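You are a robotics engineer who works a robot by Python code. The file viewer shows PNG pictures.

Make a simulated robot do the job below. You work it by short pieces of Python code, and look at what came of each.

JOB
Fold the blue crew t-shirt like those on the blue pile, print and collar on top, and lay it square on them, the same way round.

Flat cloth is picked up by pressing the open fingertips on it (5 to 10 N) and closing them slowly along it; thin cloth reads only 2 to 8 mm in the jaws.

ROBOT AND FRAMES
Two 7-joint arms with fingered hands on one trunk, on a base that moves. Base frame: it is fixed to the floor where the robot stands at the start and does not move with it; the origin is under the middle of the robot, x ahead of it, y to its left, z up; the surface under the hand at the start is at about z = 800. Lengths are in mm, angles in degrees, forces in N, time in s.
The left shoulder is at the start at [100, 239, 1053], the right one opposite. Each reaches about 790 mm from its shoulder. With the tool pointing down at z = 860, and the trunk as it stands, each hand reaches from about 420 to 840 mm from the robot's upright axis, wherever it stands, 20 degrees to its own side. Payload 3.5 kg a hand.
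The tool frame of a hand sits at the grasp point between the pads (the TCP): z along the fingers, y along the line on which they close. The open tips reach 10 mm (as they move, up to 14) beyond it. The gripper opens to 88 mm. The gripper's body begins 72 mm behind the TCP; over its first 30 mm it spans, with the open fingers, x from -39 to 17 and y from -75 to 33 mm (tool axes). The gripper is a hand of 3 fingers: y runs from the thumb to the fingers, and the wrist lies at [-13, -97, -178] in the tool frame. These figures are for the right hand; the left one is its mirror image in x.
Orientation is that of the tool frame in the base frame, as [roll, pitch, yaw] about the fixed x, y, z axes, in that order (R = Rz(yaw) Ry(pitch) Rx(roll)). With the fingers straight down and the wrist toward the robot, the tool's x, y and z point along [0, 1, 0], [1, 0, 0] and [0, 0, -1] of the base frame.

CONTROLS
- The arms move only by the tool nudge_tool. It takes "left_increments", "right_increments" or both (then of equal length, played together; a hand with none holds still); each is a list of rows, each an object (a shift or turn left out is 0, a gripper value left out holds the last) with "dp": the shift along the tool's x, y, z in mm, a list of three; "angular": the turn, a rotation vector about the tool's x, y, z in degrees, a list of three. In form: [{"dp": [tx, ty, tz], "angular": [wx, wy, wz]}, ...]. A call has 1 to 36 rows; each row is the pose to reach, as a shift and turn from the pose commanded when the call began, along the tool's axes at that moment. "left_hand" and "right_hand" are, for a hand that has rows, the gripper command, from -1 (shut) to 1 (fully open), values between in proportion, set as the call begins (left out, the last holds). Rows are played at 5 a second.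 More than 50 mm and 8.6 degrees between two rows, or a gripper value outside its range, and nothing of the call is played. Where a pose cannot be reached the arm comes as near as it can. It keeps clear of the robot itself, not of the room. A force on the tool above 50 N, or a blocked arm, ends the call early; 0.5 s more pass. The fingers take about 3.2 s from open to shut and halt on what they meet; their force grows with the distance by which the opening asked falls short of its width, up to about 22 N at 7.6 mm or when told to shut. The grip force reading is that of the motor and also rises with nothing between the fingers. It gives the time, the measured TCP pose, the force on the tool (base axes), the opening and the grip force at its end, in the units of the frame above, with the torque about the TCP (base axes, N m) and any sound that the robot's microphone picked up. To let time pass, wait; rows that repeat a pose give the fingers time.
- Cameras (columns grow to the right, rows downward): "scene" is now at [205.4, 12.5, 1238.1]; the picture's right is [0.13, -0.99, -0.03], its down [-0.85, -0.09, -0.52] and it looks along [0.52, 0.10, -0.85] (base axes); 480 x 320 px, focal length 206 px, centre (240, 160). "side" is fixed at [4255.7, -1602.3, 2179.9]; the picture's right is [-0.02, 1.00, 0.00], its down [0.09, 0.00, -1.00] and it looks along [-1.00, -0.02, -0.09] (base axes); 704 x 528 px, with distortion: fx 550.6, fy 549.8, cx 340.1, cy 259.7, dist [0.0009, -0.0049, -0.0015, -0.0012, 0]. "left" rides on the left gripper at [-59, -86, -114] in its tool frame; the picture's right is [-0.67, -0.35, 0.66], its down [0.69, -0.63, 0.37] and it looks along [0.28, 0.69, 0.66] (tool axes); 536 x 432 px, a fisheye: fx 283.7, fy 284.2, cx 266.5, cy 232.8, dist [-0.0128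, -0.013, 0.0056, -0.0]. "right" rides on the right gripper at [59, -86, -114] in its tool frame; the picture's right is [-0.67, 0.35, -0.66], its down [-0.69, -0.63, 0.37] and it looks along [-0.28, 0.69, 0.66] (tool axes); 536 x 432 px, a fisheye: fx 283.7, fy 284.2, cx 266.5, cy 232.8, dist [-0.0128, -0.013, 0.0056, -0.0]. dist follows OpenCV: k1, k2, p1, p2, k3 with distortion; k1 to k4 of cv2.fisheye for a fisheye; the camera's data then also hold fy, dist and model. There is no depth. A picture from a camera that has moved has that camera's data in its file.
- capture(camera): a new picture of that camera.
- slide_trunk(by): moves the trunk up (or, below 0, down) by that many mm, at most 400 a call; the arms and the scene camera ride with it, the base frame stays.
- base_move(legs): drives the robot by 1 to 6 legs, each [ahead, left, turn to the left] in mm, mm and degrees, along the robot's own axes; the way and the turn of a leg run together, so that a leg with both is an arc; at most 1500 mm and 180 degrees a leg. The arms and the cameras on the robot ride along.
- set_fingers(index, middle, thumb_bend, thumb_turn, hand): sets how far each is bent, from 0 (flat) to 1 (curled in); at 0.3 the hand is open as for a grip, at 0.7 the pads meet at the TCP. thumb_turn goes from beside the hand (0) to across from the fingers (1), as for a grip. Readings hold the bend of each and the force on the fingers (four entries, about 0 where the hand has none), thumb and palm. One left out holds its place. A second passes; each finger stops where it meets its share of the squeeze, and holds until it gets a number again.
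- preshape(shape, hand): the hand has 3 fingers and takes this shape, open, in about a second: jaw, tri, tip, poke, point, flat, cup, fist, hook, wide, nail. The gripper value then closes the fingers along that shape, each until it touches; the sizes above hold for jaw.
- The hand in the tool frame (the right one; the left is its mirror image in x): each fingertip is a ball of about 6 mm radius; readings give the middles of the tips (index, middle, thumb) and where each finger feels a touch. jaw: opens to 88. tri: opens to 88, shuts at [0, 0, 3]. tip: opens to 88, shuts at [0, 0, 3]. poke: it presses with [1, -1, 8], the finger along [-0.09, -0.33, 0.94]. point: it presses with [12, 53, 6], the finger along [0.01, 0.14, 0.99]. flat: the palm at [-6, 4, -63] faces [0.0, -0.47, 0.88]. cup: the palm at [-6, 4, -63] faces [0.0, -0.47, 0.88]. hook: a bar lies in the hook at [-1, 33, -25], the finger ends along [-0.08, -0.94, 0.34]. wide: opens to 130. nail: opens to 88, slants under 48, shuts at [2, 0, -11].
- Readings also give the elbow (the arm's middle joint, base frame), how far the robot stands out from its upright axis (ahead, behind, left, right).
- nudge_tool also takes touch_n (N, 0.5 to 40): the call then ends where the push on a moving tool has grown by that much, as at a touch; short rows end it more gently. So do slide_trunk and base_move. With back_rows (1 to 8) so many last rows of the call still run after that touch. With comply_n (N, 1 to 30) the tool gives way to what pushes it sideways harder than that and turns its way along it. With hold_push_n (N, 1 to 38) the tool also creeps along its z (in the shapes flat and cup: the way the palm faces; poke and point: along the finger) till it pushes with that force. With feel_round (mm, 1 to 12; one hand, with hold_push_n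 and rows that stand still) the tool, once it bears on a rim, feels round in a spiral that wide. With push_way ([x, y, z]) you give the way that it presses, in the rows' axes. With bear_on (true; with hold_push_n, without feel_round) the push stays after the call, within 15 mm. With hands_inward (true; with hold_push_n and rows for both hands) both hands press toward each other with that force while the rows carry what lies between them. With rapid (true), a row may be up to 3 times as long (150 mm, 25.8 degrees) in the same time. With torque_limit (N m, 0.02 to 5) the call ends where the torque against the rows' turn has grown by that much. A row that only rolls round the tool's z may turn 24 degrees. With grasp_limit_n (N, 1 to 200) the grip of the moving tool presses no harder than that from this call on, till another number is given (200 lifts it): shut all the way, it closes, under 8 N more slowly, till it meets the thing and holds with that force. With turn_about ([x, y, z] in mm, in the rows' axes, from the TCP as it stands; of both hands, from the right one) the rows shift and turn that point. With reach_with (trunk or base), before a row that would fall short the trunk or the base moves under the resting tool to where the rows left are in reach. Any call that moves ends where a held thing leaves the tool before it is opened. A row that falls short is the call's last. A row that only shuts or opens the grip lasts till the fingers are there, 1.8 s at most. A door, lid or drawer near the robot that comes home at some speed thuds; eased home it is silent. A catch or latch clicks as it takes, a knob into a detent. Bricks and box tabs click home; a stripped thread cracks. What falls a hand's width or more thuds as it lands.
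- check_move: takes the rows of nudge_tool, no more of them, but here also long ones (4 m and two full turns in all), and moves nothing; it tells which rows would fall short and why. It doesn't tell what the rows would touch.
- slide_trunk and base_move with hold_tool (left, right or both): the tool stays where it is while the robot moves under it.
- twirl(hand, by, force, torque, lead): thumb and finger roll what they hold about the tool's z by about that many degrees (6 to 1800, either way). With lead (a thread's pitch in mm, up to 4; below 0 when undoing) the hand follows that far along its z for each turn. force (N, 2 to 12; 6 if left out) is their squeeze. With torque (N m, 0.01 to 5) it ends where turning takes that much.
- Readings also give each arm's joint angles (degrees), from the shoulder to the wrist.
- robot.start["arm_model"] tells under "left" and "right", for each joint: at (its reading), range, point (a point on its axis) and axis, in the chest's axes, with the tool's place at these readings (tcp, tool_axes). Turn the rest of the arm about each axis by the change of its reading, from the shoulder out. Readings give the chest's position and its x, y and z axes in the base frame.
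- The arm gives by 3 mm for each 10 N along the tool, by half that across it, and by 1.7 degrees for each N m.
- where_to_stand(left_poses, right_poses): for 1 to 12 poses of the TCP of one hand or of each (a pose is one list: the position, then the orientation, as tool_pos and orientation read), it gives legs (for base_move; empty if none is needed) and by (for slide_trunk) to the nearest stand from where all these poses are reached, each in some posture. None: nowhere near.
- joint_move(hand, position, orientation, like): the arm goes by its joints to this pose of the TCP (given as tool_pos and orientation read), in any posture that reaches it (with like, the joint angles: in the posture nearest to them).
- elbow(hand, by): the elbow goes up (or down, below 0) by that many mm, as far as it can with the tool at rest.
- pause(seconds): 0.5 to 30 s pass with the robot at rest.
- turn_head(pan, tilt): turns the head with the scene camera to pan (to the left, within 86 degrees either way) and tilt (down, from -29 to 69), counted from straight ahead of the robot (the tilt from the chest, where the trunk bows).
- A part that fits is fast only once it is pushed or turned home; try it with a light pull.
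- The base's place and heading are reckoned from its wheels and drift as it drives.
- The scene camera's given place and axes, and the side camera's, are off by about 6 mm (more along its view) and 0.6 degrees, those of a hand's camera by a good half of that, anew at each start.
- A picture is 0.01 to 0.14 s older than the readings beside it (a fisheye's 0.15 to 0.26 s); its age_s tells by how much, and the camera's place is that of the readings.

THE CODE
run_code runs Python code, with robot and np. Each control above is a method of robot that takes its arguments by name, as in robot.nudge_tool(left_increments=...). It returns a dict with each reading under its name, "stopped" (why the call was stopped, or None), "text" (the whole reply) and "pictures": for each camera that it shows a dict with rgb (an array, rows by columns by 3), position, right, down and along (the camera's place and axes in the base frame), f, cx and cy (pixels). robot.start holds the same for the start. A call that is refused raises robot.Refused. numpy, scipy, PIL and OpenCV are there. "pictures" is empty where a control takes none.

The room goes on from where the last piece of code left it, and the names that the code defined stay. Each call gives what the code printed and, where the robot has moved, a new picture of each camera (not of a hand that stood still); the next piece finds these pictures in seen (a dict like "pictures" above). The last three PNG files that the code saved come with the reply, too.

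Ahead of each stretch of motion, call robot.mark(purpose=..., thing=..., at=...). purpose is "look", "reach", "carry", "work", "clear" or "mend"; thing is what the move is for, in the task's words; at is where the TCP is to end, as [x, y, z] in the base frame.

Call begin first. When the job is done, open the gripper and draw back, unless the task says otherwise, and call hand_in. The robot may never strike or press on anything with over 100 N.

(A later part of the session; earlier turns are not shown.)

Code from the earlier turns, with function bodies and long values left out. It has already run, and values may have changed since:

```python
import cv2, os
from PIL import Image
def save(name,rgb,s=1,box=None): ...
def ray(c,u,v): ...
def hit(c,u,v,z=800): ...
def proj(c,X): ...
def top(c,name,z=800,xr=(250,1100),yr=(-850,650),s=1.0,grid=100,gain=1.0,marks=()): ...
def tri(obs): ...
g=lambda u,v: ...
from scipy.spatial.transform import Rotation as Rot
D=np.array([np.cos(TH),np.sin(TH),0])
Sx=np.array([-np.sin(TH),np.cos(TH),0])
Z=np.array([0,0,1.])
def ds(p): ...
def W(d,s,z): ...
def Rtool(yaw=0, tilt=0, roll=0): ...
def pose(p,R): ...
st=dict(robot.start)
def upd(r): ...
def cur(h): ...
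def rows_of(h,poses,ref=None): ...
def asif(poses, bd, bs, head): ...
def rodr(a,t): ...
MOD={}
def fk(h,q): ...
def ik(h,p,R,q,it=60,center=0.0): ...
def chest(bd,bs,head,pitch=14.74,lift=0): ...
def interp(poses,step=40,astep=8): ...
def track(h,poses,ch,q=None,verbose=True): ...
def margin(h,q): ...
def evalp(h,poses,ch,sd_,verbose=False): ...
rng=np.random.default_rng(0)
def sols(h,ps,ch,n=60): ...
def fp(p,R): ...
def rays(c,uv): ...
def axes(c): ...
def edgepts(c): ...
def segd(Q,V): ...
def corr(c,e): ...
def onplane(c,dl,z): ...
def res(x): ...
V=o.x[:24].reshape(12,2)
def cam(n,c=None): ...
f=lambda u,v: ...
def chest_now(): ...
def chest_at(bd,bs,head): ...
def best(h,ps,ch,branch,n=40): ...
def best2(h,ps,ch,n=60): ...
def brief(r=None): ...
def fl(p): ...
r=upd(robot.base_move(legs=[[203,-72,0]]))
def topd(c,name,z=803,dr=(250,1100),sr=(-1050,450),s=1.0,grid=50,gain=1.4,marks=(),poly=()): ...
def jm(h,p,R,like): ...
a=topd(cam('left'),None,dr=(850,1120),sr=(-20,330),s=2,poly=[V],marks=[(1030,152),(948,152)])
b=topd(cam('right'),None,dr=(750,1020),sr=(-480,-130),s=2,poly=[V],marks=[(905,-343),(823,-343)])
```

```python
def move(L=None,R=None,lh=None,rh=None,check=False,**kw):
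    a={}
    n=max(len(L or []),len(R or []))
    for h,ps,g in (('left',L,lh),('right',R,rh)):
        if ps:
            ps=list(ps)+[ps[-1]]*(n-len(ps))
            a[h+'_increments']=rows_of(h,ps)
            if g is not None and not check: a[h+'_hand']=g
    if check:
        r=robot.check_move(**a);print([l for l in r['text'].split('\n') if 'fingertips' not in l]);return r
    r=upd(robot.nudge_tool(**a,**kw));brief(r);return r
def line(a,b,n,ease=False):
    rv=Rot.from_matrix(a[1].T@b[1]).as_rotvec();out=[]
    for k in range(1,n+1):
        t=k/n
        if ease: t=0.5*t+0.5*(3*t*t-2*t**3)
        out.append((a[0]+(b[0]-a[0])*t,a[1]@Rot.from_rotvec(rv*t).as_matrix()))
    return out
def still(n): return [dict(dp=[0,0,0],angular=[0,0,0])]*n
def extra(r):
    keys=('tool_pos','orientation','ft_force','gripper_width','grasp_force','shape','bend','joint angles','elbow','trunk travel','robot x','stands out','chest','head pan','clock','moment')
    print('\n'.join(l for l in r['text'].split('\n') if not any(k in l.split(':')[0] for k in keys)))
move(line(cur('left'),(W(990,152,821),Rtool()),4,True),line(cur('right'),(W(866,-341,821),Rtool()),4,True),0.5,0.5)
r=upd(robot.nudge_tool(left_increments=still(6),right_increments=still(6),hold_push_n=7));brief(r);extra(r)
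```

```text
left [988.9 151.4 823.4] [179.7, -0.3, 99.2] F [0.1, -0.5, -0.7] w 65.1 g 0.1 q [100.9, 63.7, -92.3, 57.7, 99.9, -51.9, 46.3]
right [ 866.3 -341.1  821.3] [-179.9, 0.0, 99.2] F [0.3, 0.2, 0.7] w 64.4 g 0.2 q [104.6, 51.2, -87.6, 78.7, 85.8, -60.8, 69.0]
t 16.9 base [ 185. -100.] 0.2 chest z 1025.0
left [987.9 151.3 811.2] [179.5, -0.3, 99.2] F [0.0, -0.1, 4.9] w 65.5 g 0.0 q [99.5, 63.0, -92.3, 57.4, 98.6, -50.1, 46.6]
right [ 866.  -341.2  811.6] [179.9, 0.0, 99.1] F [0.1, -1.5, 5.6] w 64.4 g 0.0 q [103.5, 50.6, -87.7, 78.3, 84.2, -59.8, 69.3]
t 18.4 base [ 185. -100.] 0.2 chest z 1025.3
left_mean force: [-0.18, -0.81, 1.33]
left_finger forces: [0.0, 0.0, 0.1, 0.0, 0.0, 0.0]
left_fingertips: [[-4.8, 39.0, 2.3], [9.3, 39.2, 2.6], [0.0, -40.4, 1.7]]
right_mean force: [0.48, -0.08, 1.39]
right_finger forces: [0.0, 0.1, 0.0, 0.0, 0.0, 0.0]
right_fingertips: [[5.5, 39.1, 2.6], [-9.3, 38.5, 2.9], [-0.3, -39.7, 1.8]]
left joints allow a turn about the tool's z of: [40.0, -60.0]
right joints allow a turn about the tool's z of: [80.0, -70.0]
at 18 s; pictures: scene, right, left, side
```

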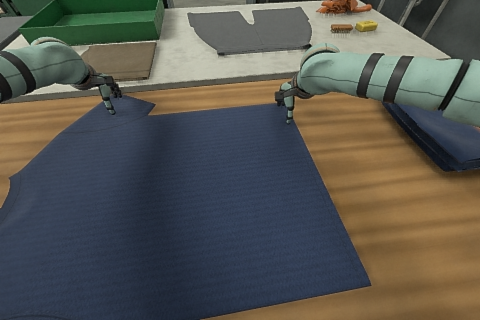

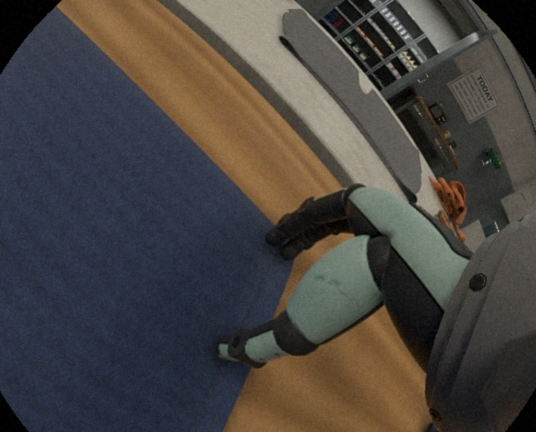

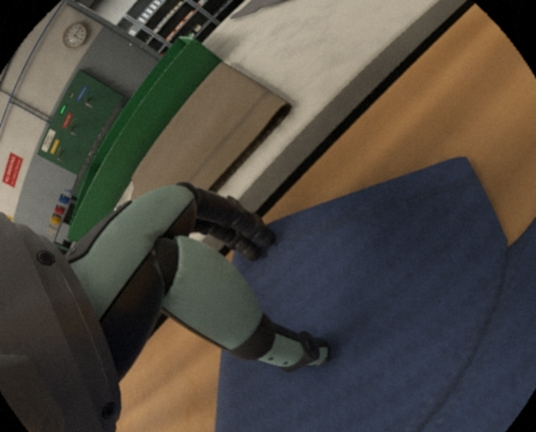

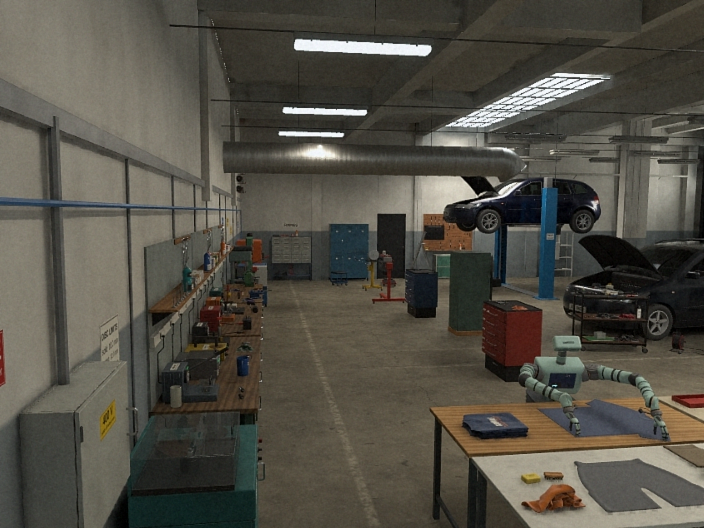

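```python
def sweep(dy,n=12,extra_=3):
    rows=[dict(dp=[0,dy*(k+1)/n,0],angular=[0,0,0]) for k in range(n)]
    return rows+[rows[-1]]*extra_
r=upd(robot.nudge_tool(left_increments=sweep(-28),right_increments=sweep(-28),left_hand=-1,right_hand=-1,hold_push_n=7));brief(r);extra(r)
def hands(s=3,gain=1.7,box=(170,170,370,400)):
    ims=[]
    for n in ('left','right'):
        c=robot.capture(camera=n)['pictures'][n]['rgb']
        b=box if n=='left' else (536-box[2],box[1],536-box[0],box[3])
        im=Image.fromarray(np.clip(c*float(gain),0,255).astype(np.uint8)).crop(b);ims.append(np.array(im.resize((im.width*s,im.height*s),Image.LANCZOS)))
    Image.fromarray(np.hstack(ims)).save('h.png')
hands(box=(190,180,420,410))
```

```text
left [959.4 150.5 812.3] [179.5, -0.2, 99.2] F [2.6, 0.1, 9.2] w 0.0 g 4.0 q [100.3, 69.0, -93.8, 69.4, 93.0, -50.2, 55.3]
right [ 837.2 -340.7  812.3] [-180.0, -0.1, 99.2] F [-0.1, -0.2, 6.1] w 0.0 g 21.4 q [103.4, 54.8, -88.1, 87.3, 81.5, -61.6, 75.6]
t 21.9 base [ 185. -100.] 0.2 chest z 1025.2
left_mean force: [2.39, -0.87, 7.84]
left_finger forces: [0.0, 0.0, 0.1, 0.0, 0.1, 0.0]
left_fingertips: [[-4.8, 3.5, 4.1], [9.6, 2.3, 4.0], [-0.6, -10.9, 3.2]]
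right_mean force: [1.87, 0.58, 7.24]
right_finger forces: [0.1, 0.0, 0.0, 0.0, 0.1, 0.0]
right_fingertips: [[5.6, 0.9, 2.6], [-8.1, 3.5, 3.3], [-0.3, -11.4, 3.5]]
left joints allow a turn about the tool's z of: [50.0, -80.0]
right joints allow a turn about the tool's z of: [100.0, -90.0]
at 22 s; pictures: scene, right, left, side, h.png
```

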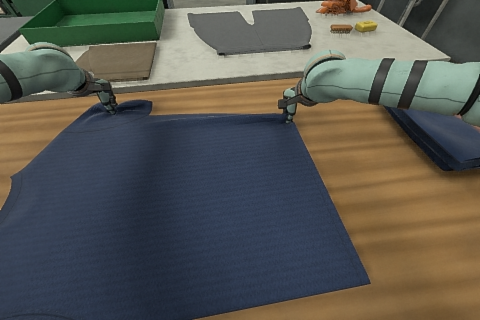

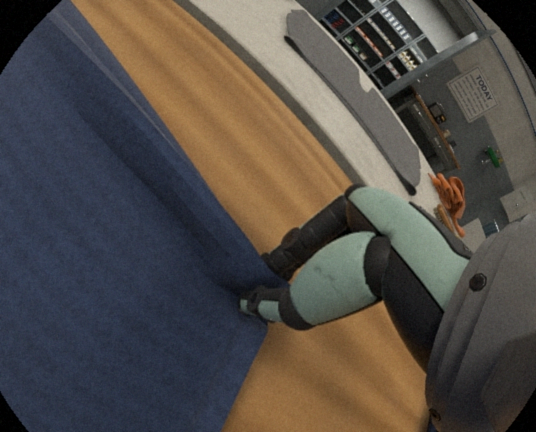

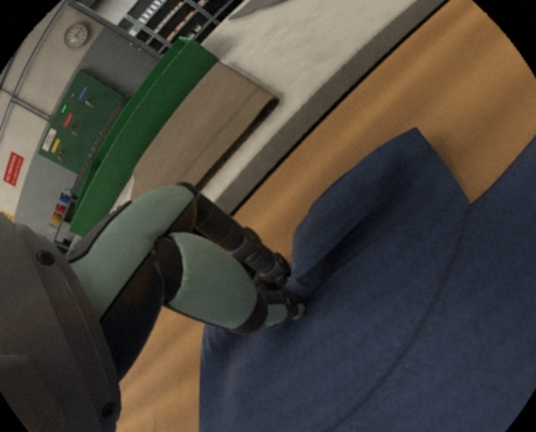

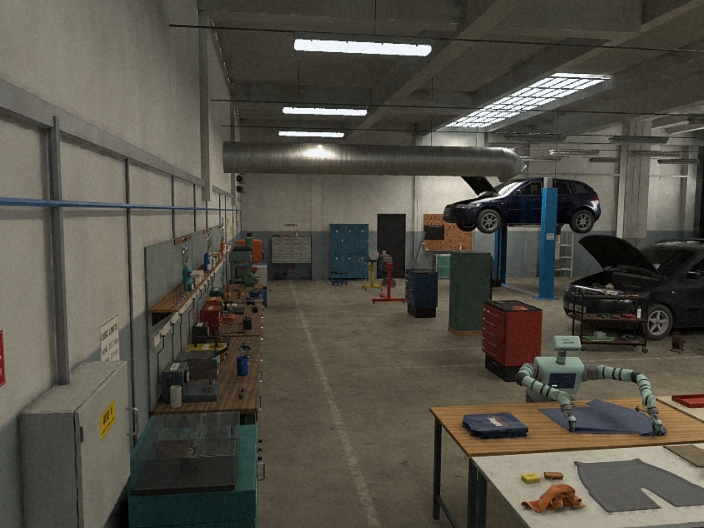

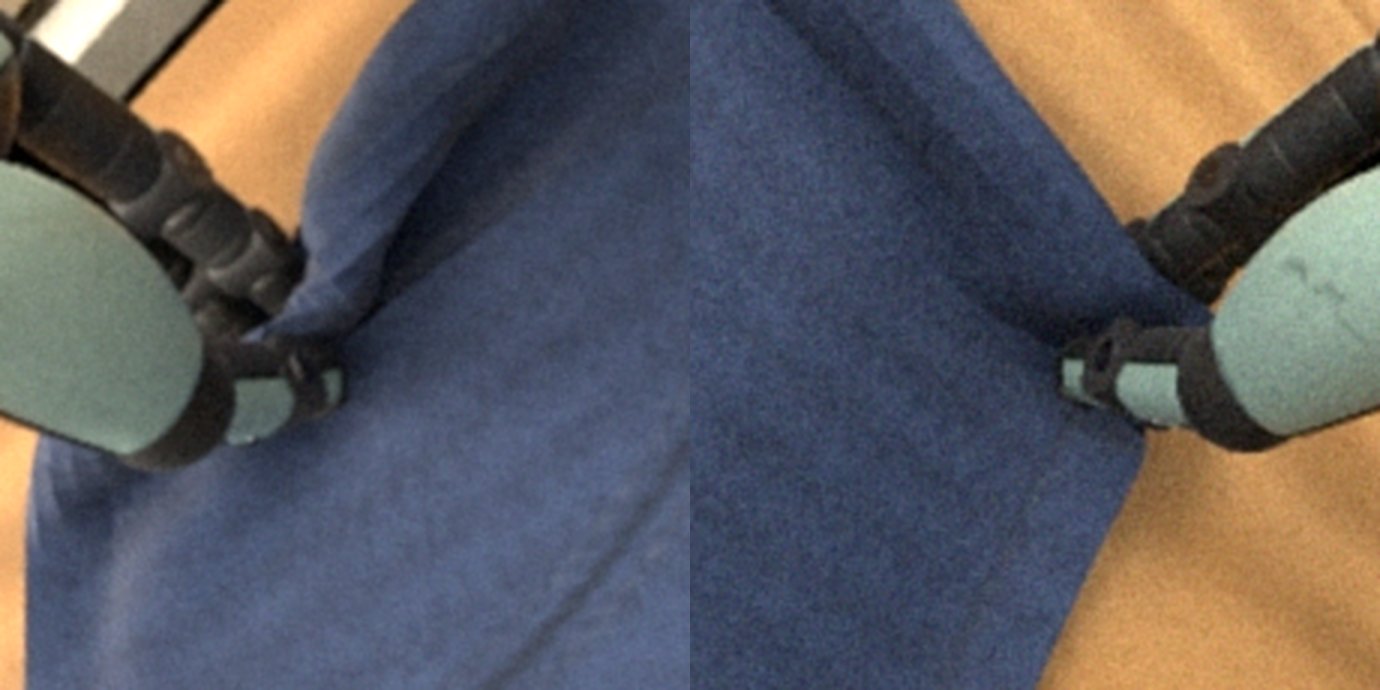

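```python
robot.mark(purpose='work',thing='fold the far side of the blue t-shirt in',at=fl(W(668,152,825).round()))
pl=ds(cur('left')[0]);pr=ds(cur('right')[0])
n=10;L=[];R=[]
for k in range(1,n+1):
    a=np.pi/2*(k/n)**1.2
    L.append((W(806+(pl[0]-806)*(np.cos(a)*0.75+0.25*(1-a/(np.pi/2))),151,812+132*np.sin(a)),Rtool()))
    R.append((W(808+(pr[0]-808)*np.cos(a),-341,812+38*np.sin(a)),Rtool()))
move(L,R,check=True)
r=move(L,R);extra(r)
save('a.png',robot.capture(camera='scene')['pictures']['scene']['rgb'],3)
hands(box=(190,180,420,410))
```

```text
['every row is in reach']
left [806.9 153.  940.1] [-179.9, 0.3, 98.9] F [0.0, -1.6, -0.6] w 0.0 g 22.1 q [116.3, 97.6, -91.3, 112.6, 98.7, -73.7, 75.4]
right [ 808.5 -341.   846.9] [-179.9, 0.0, 99.2] F [0.3, 0.0, 1.3] w 0.0 g 21.6 q [106.6, 60.6, -87.3, 96.8, 84.3, -66.6, 80.0]
t 25.1 base [ 185. -100.] 0.2 chest z 1025.7
left_finger forces: [0.0, 0.0, 0.0, 0.0, 0.1, 0.1]
left_fingertips: [[-5.7, 0.3, 2.0], [9.5, 0.7, 3.7], [1.4, -9.5, 2.9]]
right_finger forces: [0.1, 0.1, 0.0, 0.0, 0.0, 0.0]
right_fingertips: [[6.1, 1.8, 2.8], [-5.9, 4.1, 4.6], [-0.3, -11.4, 3.5]]
left joints allow a turn about the tool's z of: [100.0, -100.0]
right joints allow a turn about the tool's z of: [100.0, -110.0]
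at 26 s; pictures: scene, right, left, side, a.png, h.png
```

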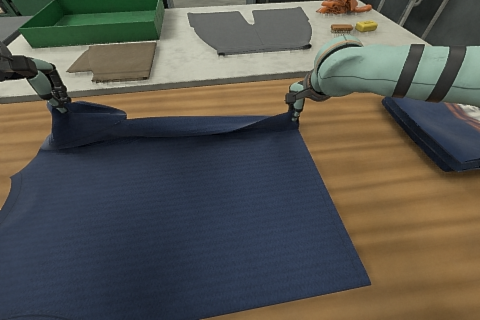

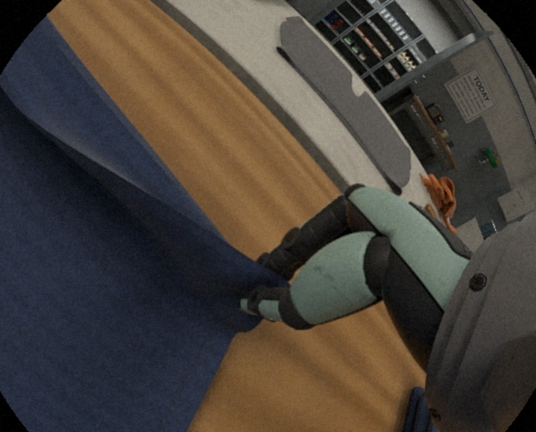

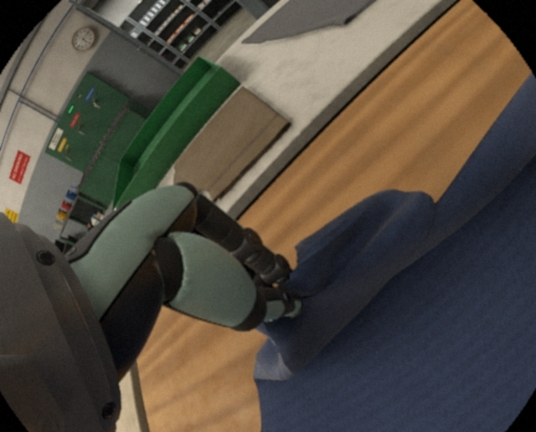

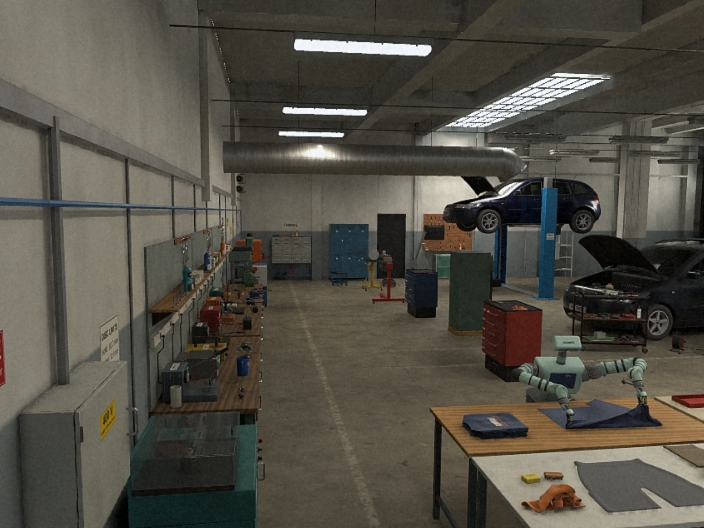

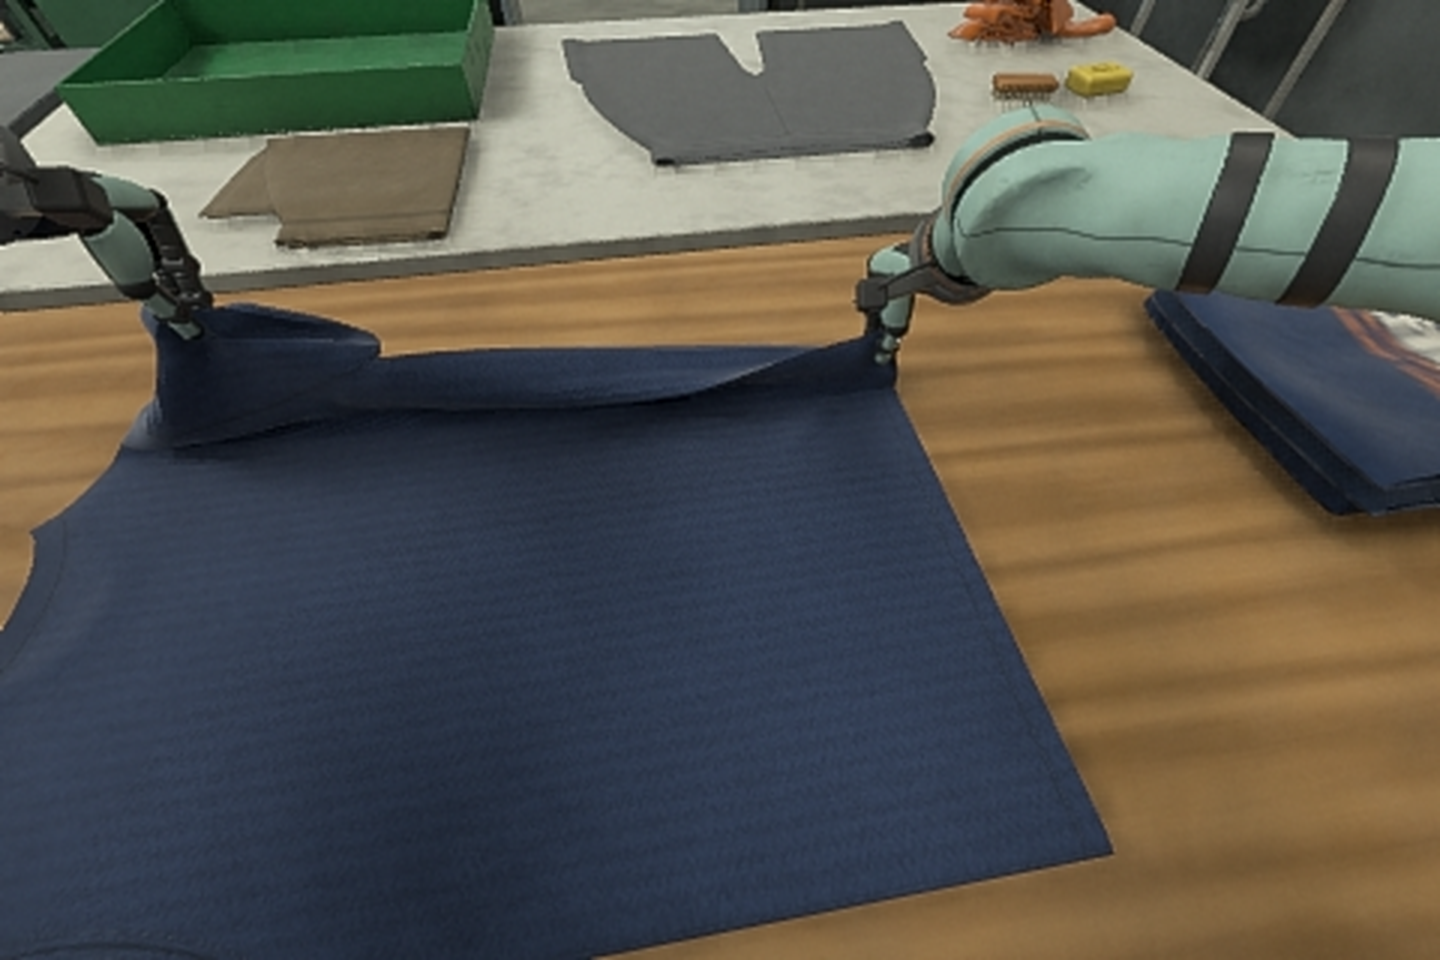

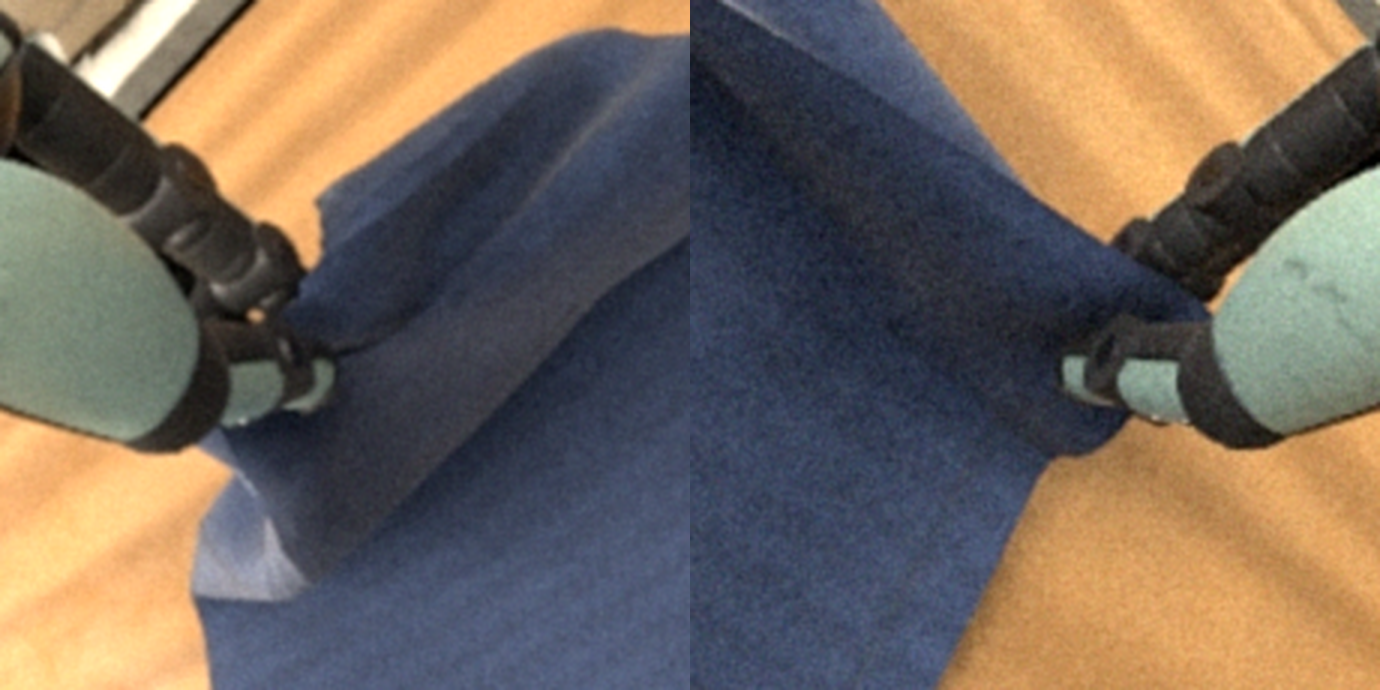

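```python
sc=cam('scene');lc=cam('left');rc=cam('right')
a=topd(sc,None,dr=(640,1000),sr=(-420,380),s=1.8,gain=2.0,z=806)
b=topd(lc,None,dr=(640,1000),sr=(-420,380),s=1.8,gain=2.0,z=806)
c=topd(rc,None,dr=(640,1000),sr=(-420,380),s=1.8,gain=2.0,z=806)
Image.fromarray(np.vstack([a,b,c])).save('a.png')
def br(rgb,g=2.0): return np.clip(rgb*float(g),0,255).astype(np.uint8)
save('b.png',br(robot.capture(camera='side')['pictures']['side']['rgb']),10,(540,385,680,445))
Image.fromarray(np.hstack([cv2.resize(br(lc['rgb'])[60:,200:],None,fx=2.2,fy=2.2),cv2.resize(br(rc['rgb'])[60:,:336],None,fx=2.2,fy=2.2)])).save('c.png')
```

```text
at 26 s; pictures: a.png, b.png, c.png
```

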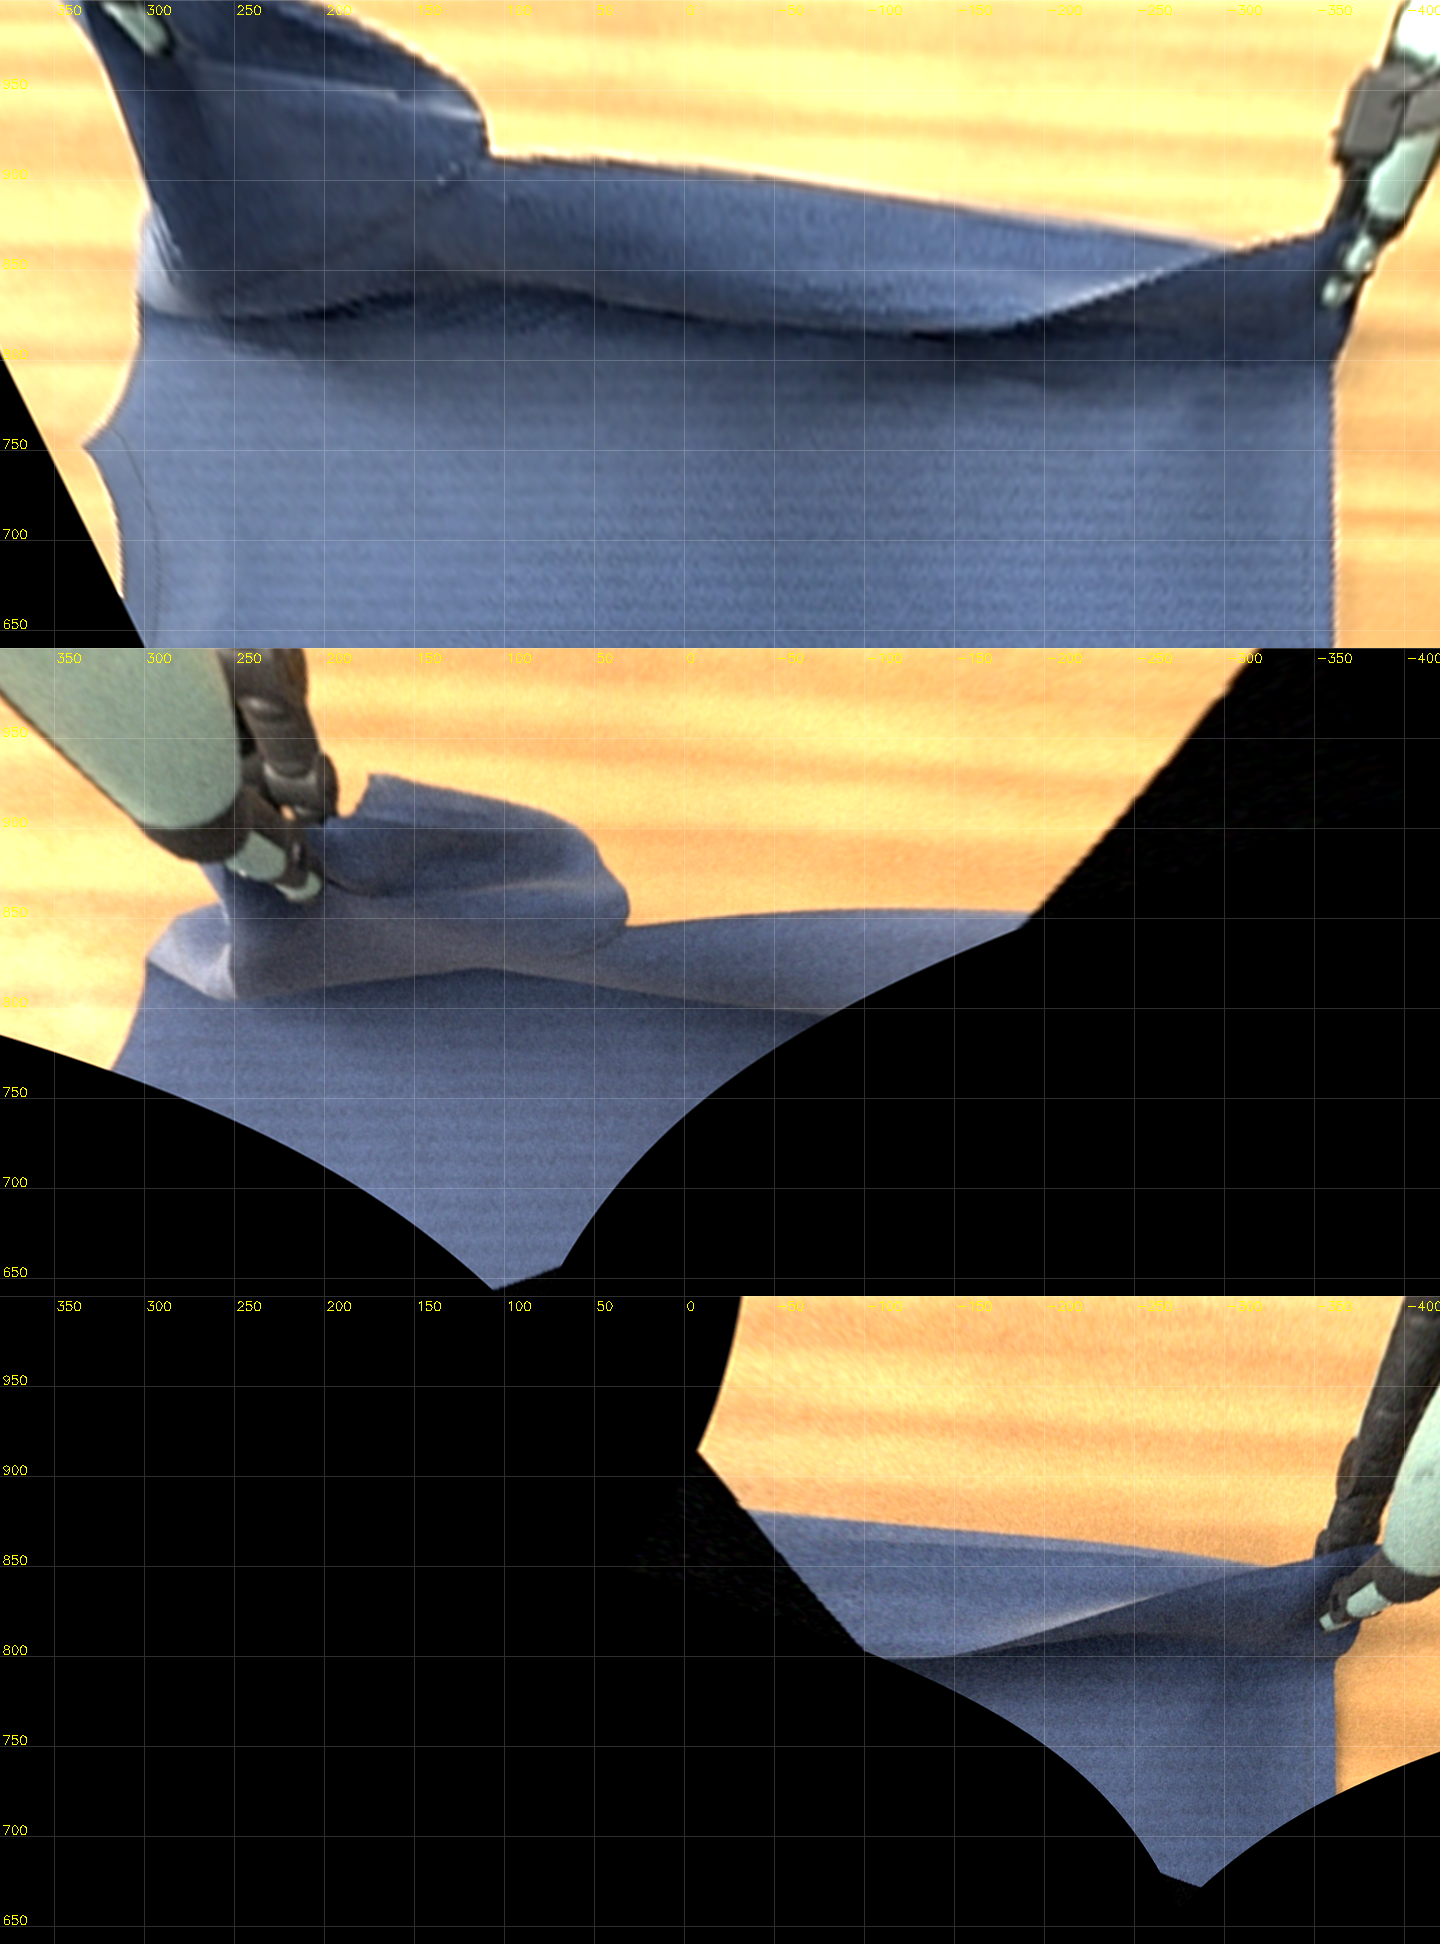

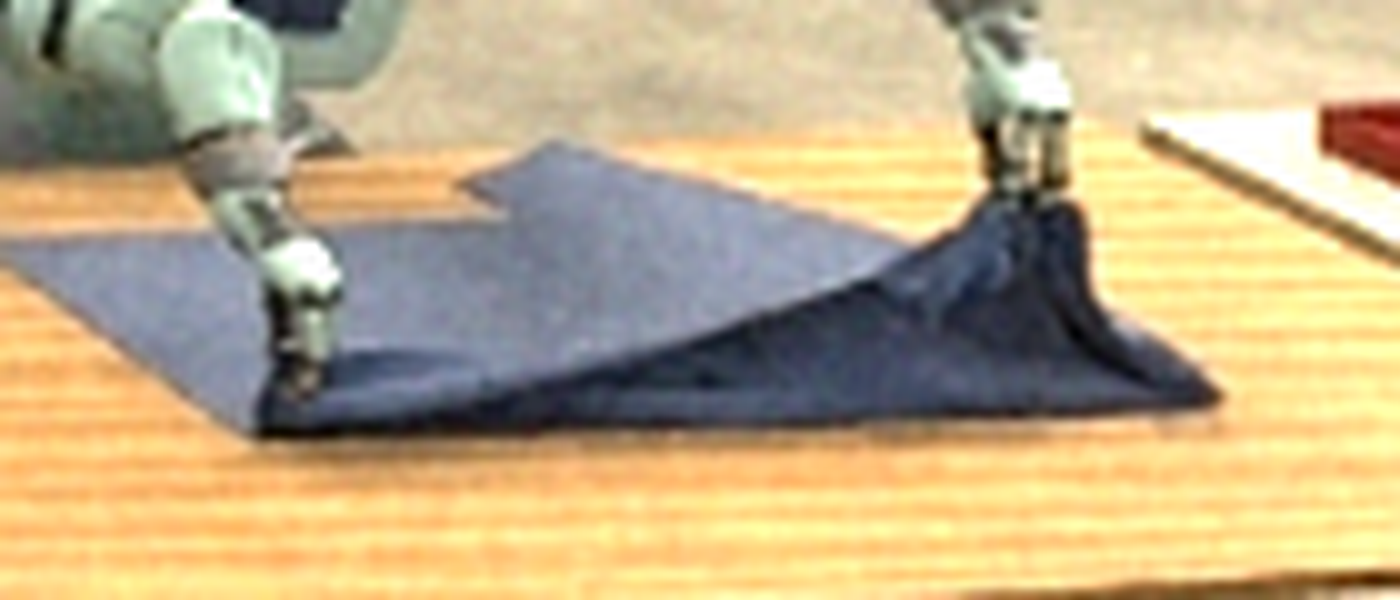

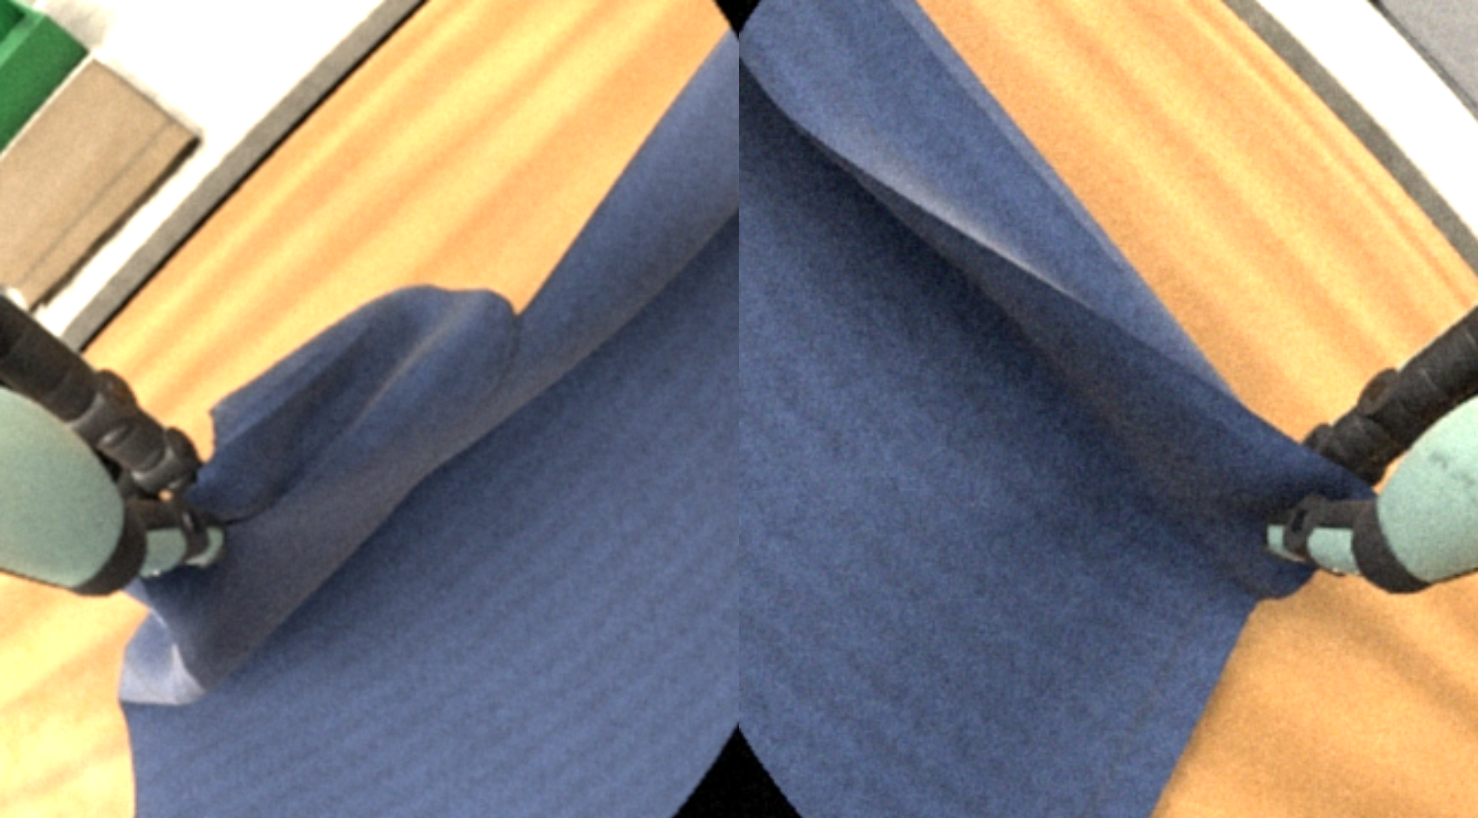

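```python
r=upd(robot.base_move(legs=[[-100,-10,13]],hold_tool='both'));brief(r)
pl=ds(cur('left')[0]);pr=ds(cur('right')[0])
n=9;L=[];R=[]
for k in range(1,n+1):
    t=k/n;a=np.radians(66)*t
    L.append((W(pl[0]-150*np.sin(a),151,812+(pl[2]-812)*np.cos(a)),Rtool(0,15*t)))
    R.append((W(pr[0]-24*t,-341,pr[2]-10*t*t),Rtool(0,0)))
rr=move(L,R,check=True)
if 'every row' in rr['text']: move(L,R)
def look(dr=(560,960),sr=(-420,380),z=812,s=1.8):
    global sc,lc,rc
    sc=cam('scene');lc=cam('left');rc=cam('right')
    topd(sc,'a.png',dr=dr,sr=sr,s=s,gain=1.8,z=z)
    save('b.png',br(robot.capture(camera='side')['pictures']['side']['rgb'],1.7),10,(540,385,680,445))
    Image.fromarray(np.hstack([cv2.resize(br(lc['rgb'],1.8)[60:,200:],None,fx=2.2,fy=2.2),cv2.resize(br(rc['rgb'],1.8)[60:,:336],None,fx=2.2,fy=2.2)])).save('c.png')
look()
```

```text
left [809.8 152.3 938.6] [-179.6, 0.0, 99.3] F [-1.5, 0.1, 0.4] w 0.0 g 21.1 q [114.6, 57.4, -87.4, 67.7, 104.9, -69.4, 55.0]
right [ 811.3 -341.5  845.5] [-179.7, 0.0, 99.1] F [-0.5, 0.0, 0.8] w 0.0 g 21.9 q [102.6, 68.5, -87.2, 82.3, 89.4, -61.8, 67.3]
t 28.6 base [  88. -107.] 13.0 chest z 1025.6
['every row is in reach']
left [671.8 152.6 863.4] [165.1, 0.0, 99.0] F [2.0, -1.9, 0.8] w 0.0 g 21.7 q [104.3, 81.8, -91.2, 122.5, 57.1, -63.7, 101.2]
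right [ 786.8 -339.6  836.2] [179.9, 0.0, 99.1] F [0.8, -0.3, 0.5] w 0.0 g 21.7 q [101.5, 71.9, -87.7, 90.2, 85.0, -61.7, 73.4]
t 31.7 base [  88. -107.] 13.0 chest z 1025.5
at 32 s; pictures: scene, right, left, side, a.png, b.png, c.png
```

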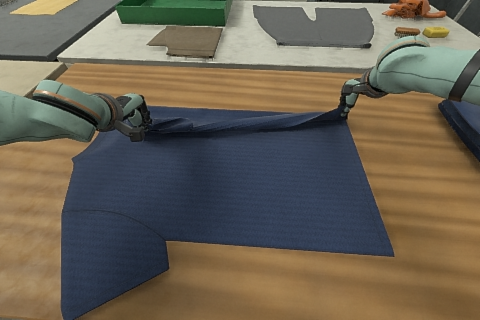

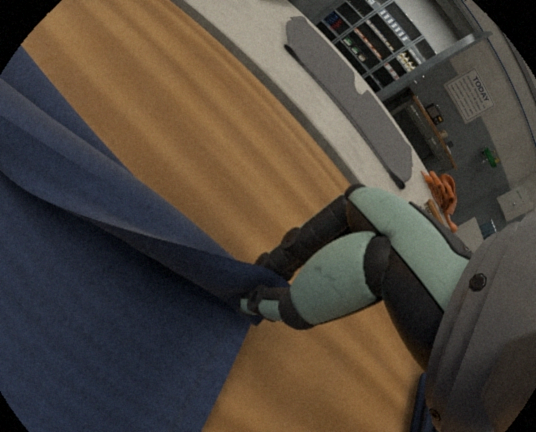

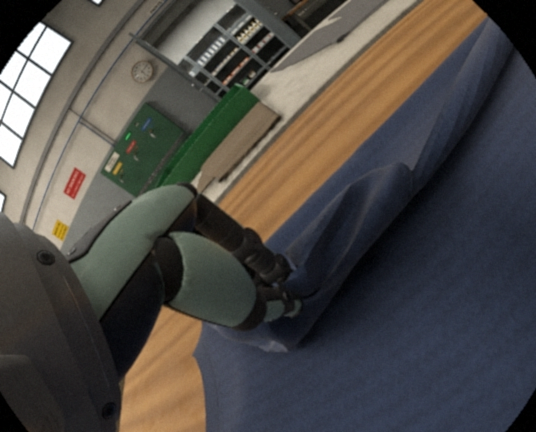

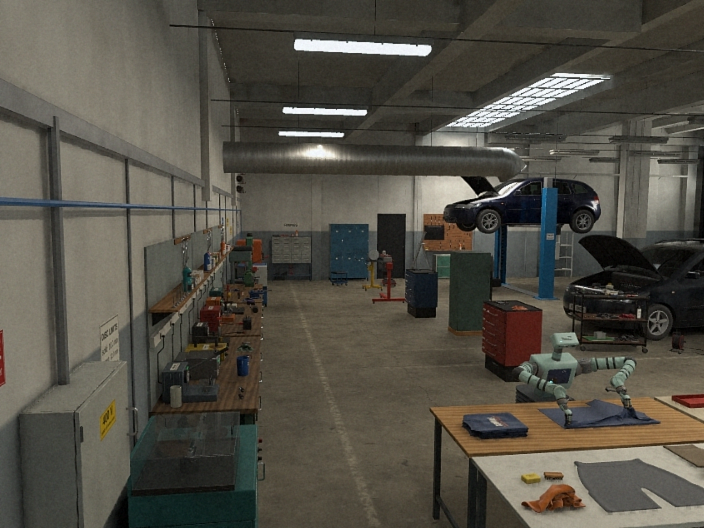

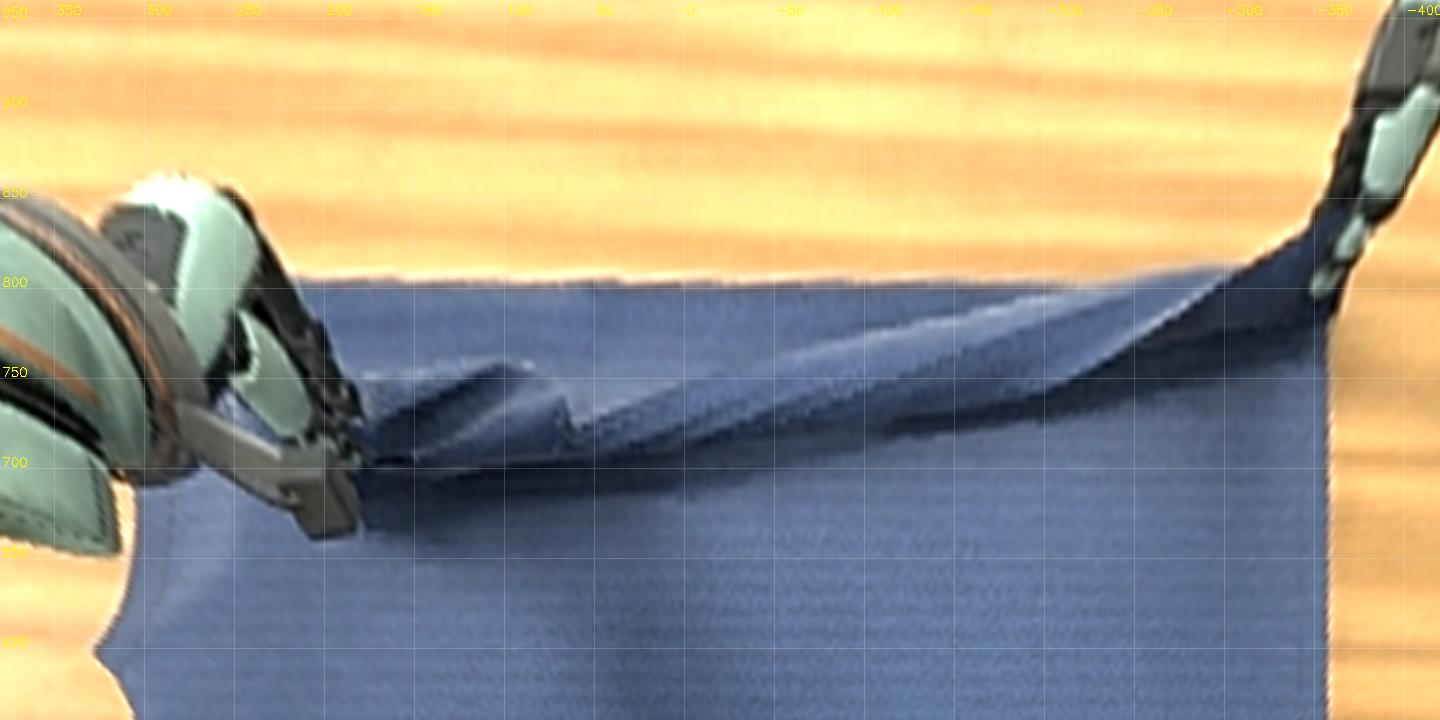

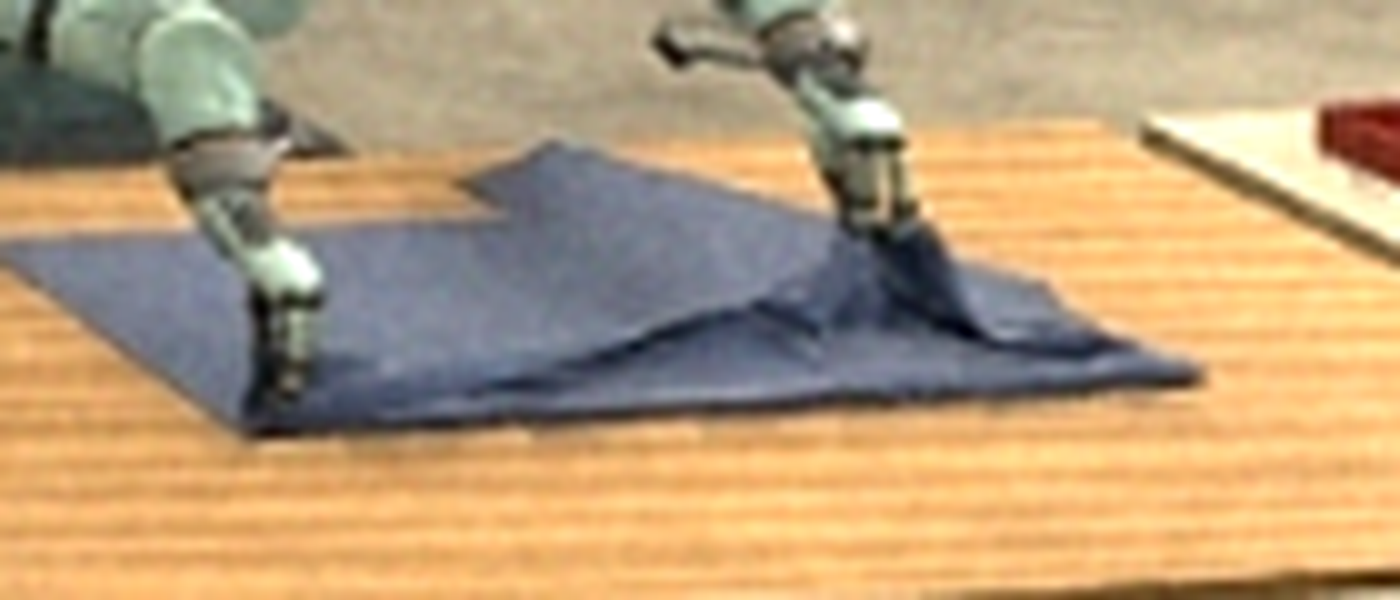

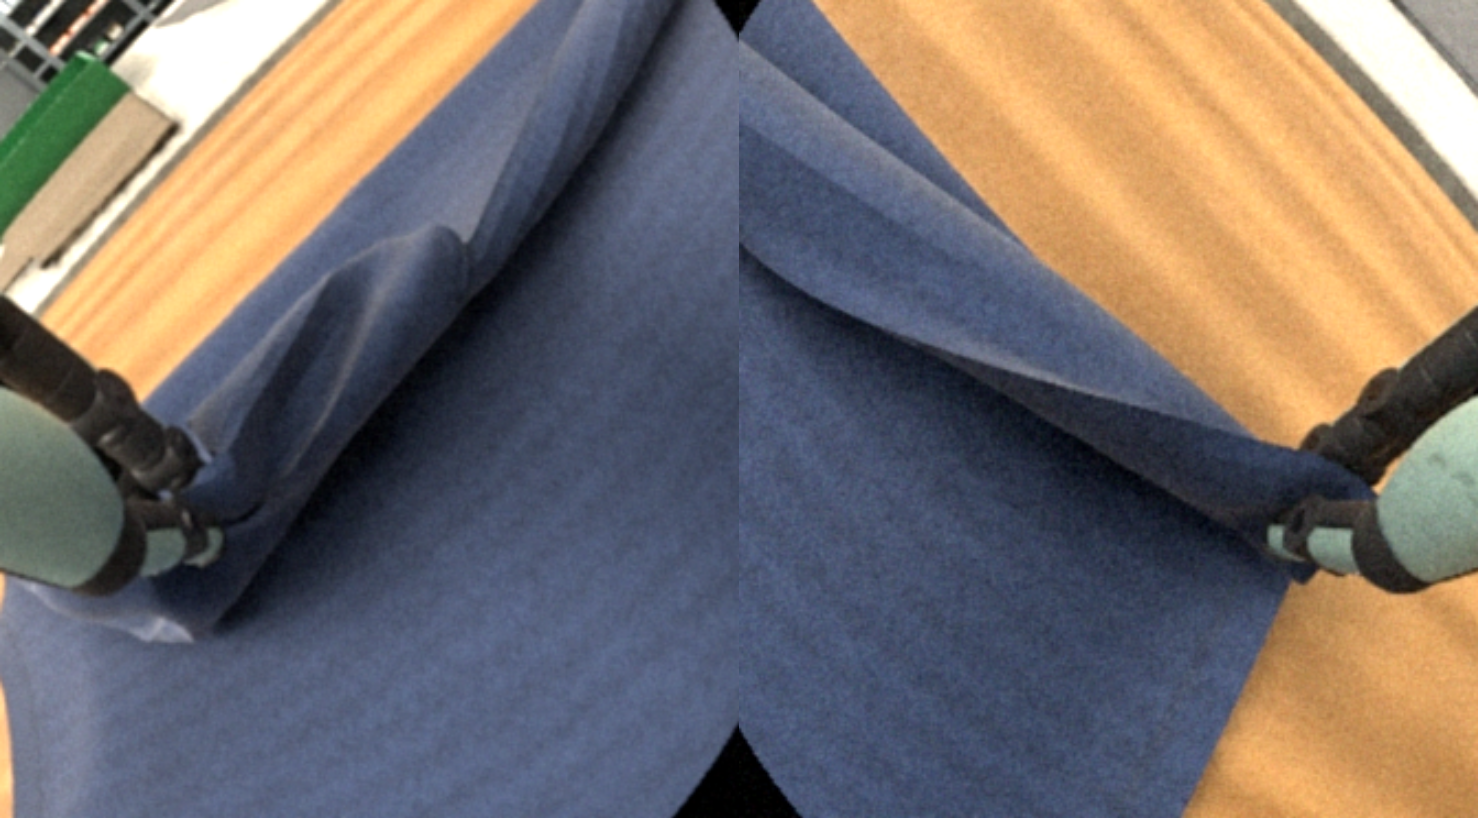

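```python
pl=ds(cur('left')[0]);pr=ds(cur('right')[0])
L=line(cur('left'),(W(660,152,828),Rtool(0,15)),8,True)
dd=[786,785,783,778,770,760,748,735,722,709,697,686,677,671]
zz=[830,825,823,822,822,822,822,822,822,823,824,827,833,842]
R=[(W(d,-341,z),Rtool()) for d,z in zip(dd,zz)]
rr=move(L,R,check=True)
if 'every row' in rr['text']: move(L,R,rh=0.0)
look(dr=(400,900),z=808)
```

```text
['every row is in reach']
left [660.2 151.3 827.9] [165.1, 0.0, 99.0] F [1.7, -0.8, 0.8] w 0.0 g 22.4 q [98.6, 80.6, -91.4, 124.2, 49.5, -64.3, 106.4]
right [ 670.6 -341.   842.3] [-179.9, 0.0, 99.1] F [1.3, 0.8, 0.1] w 43.7 g 0.1 q [100.4, 87.4, -86.7, 120.7, 79.0, -69.8, 92.2]
t 35.1 base [  88. -107.] 13.0 chest z 1025.6
at 35 s; pictures: scene, right, left, side, a.png, b.png, c.png
```

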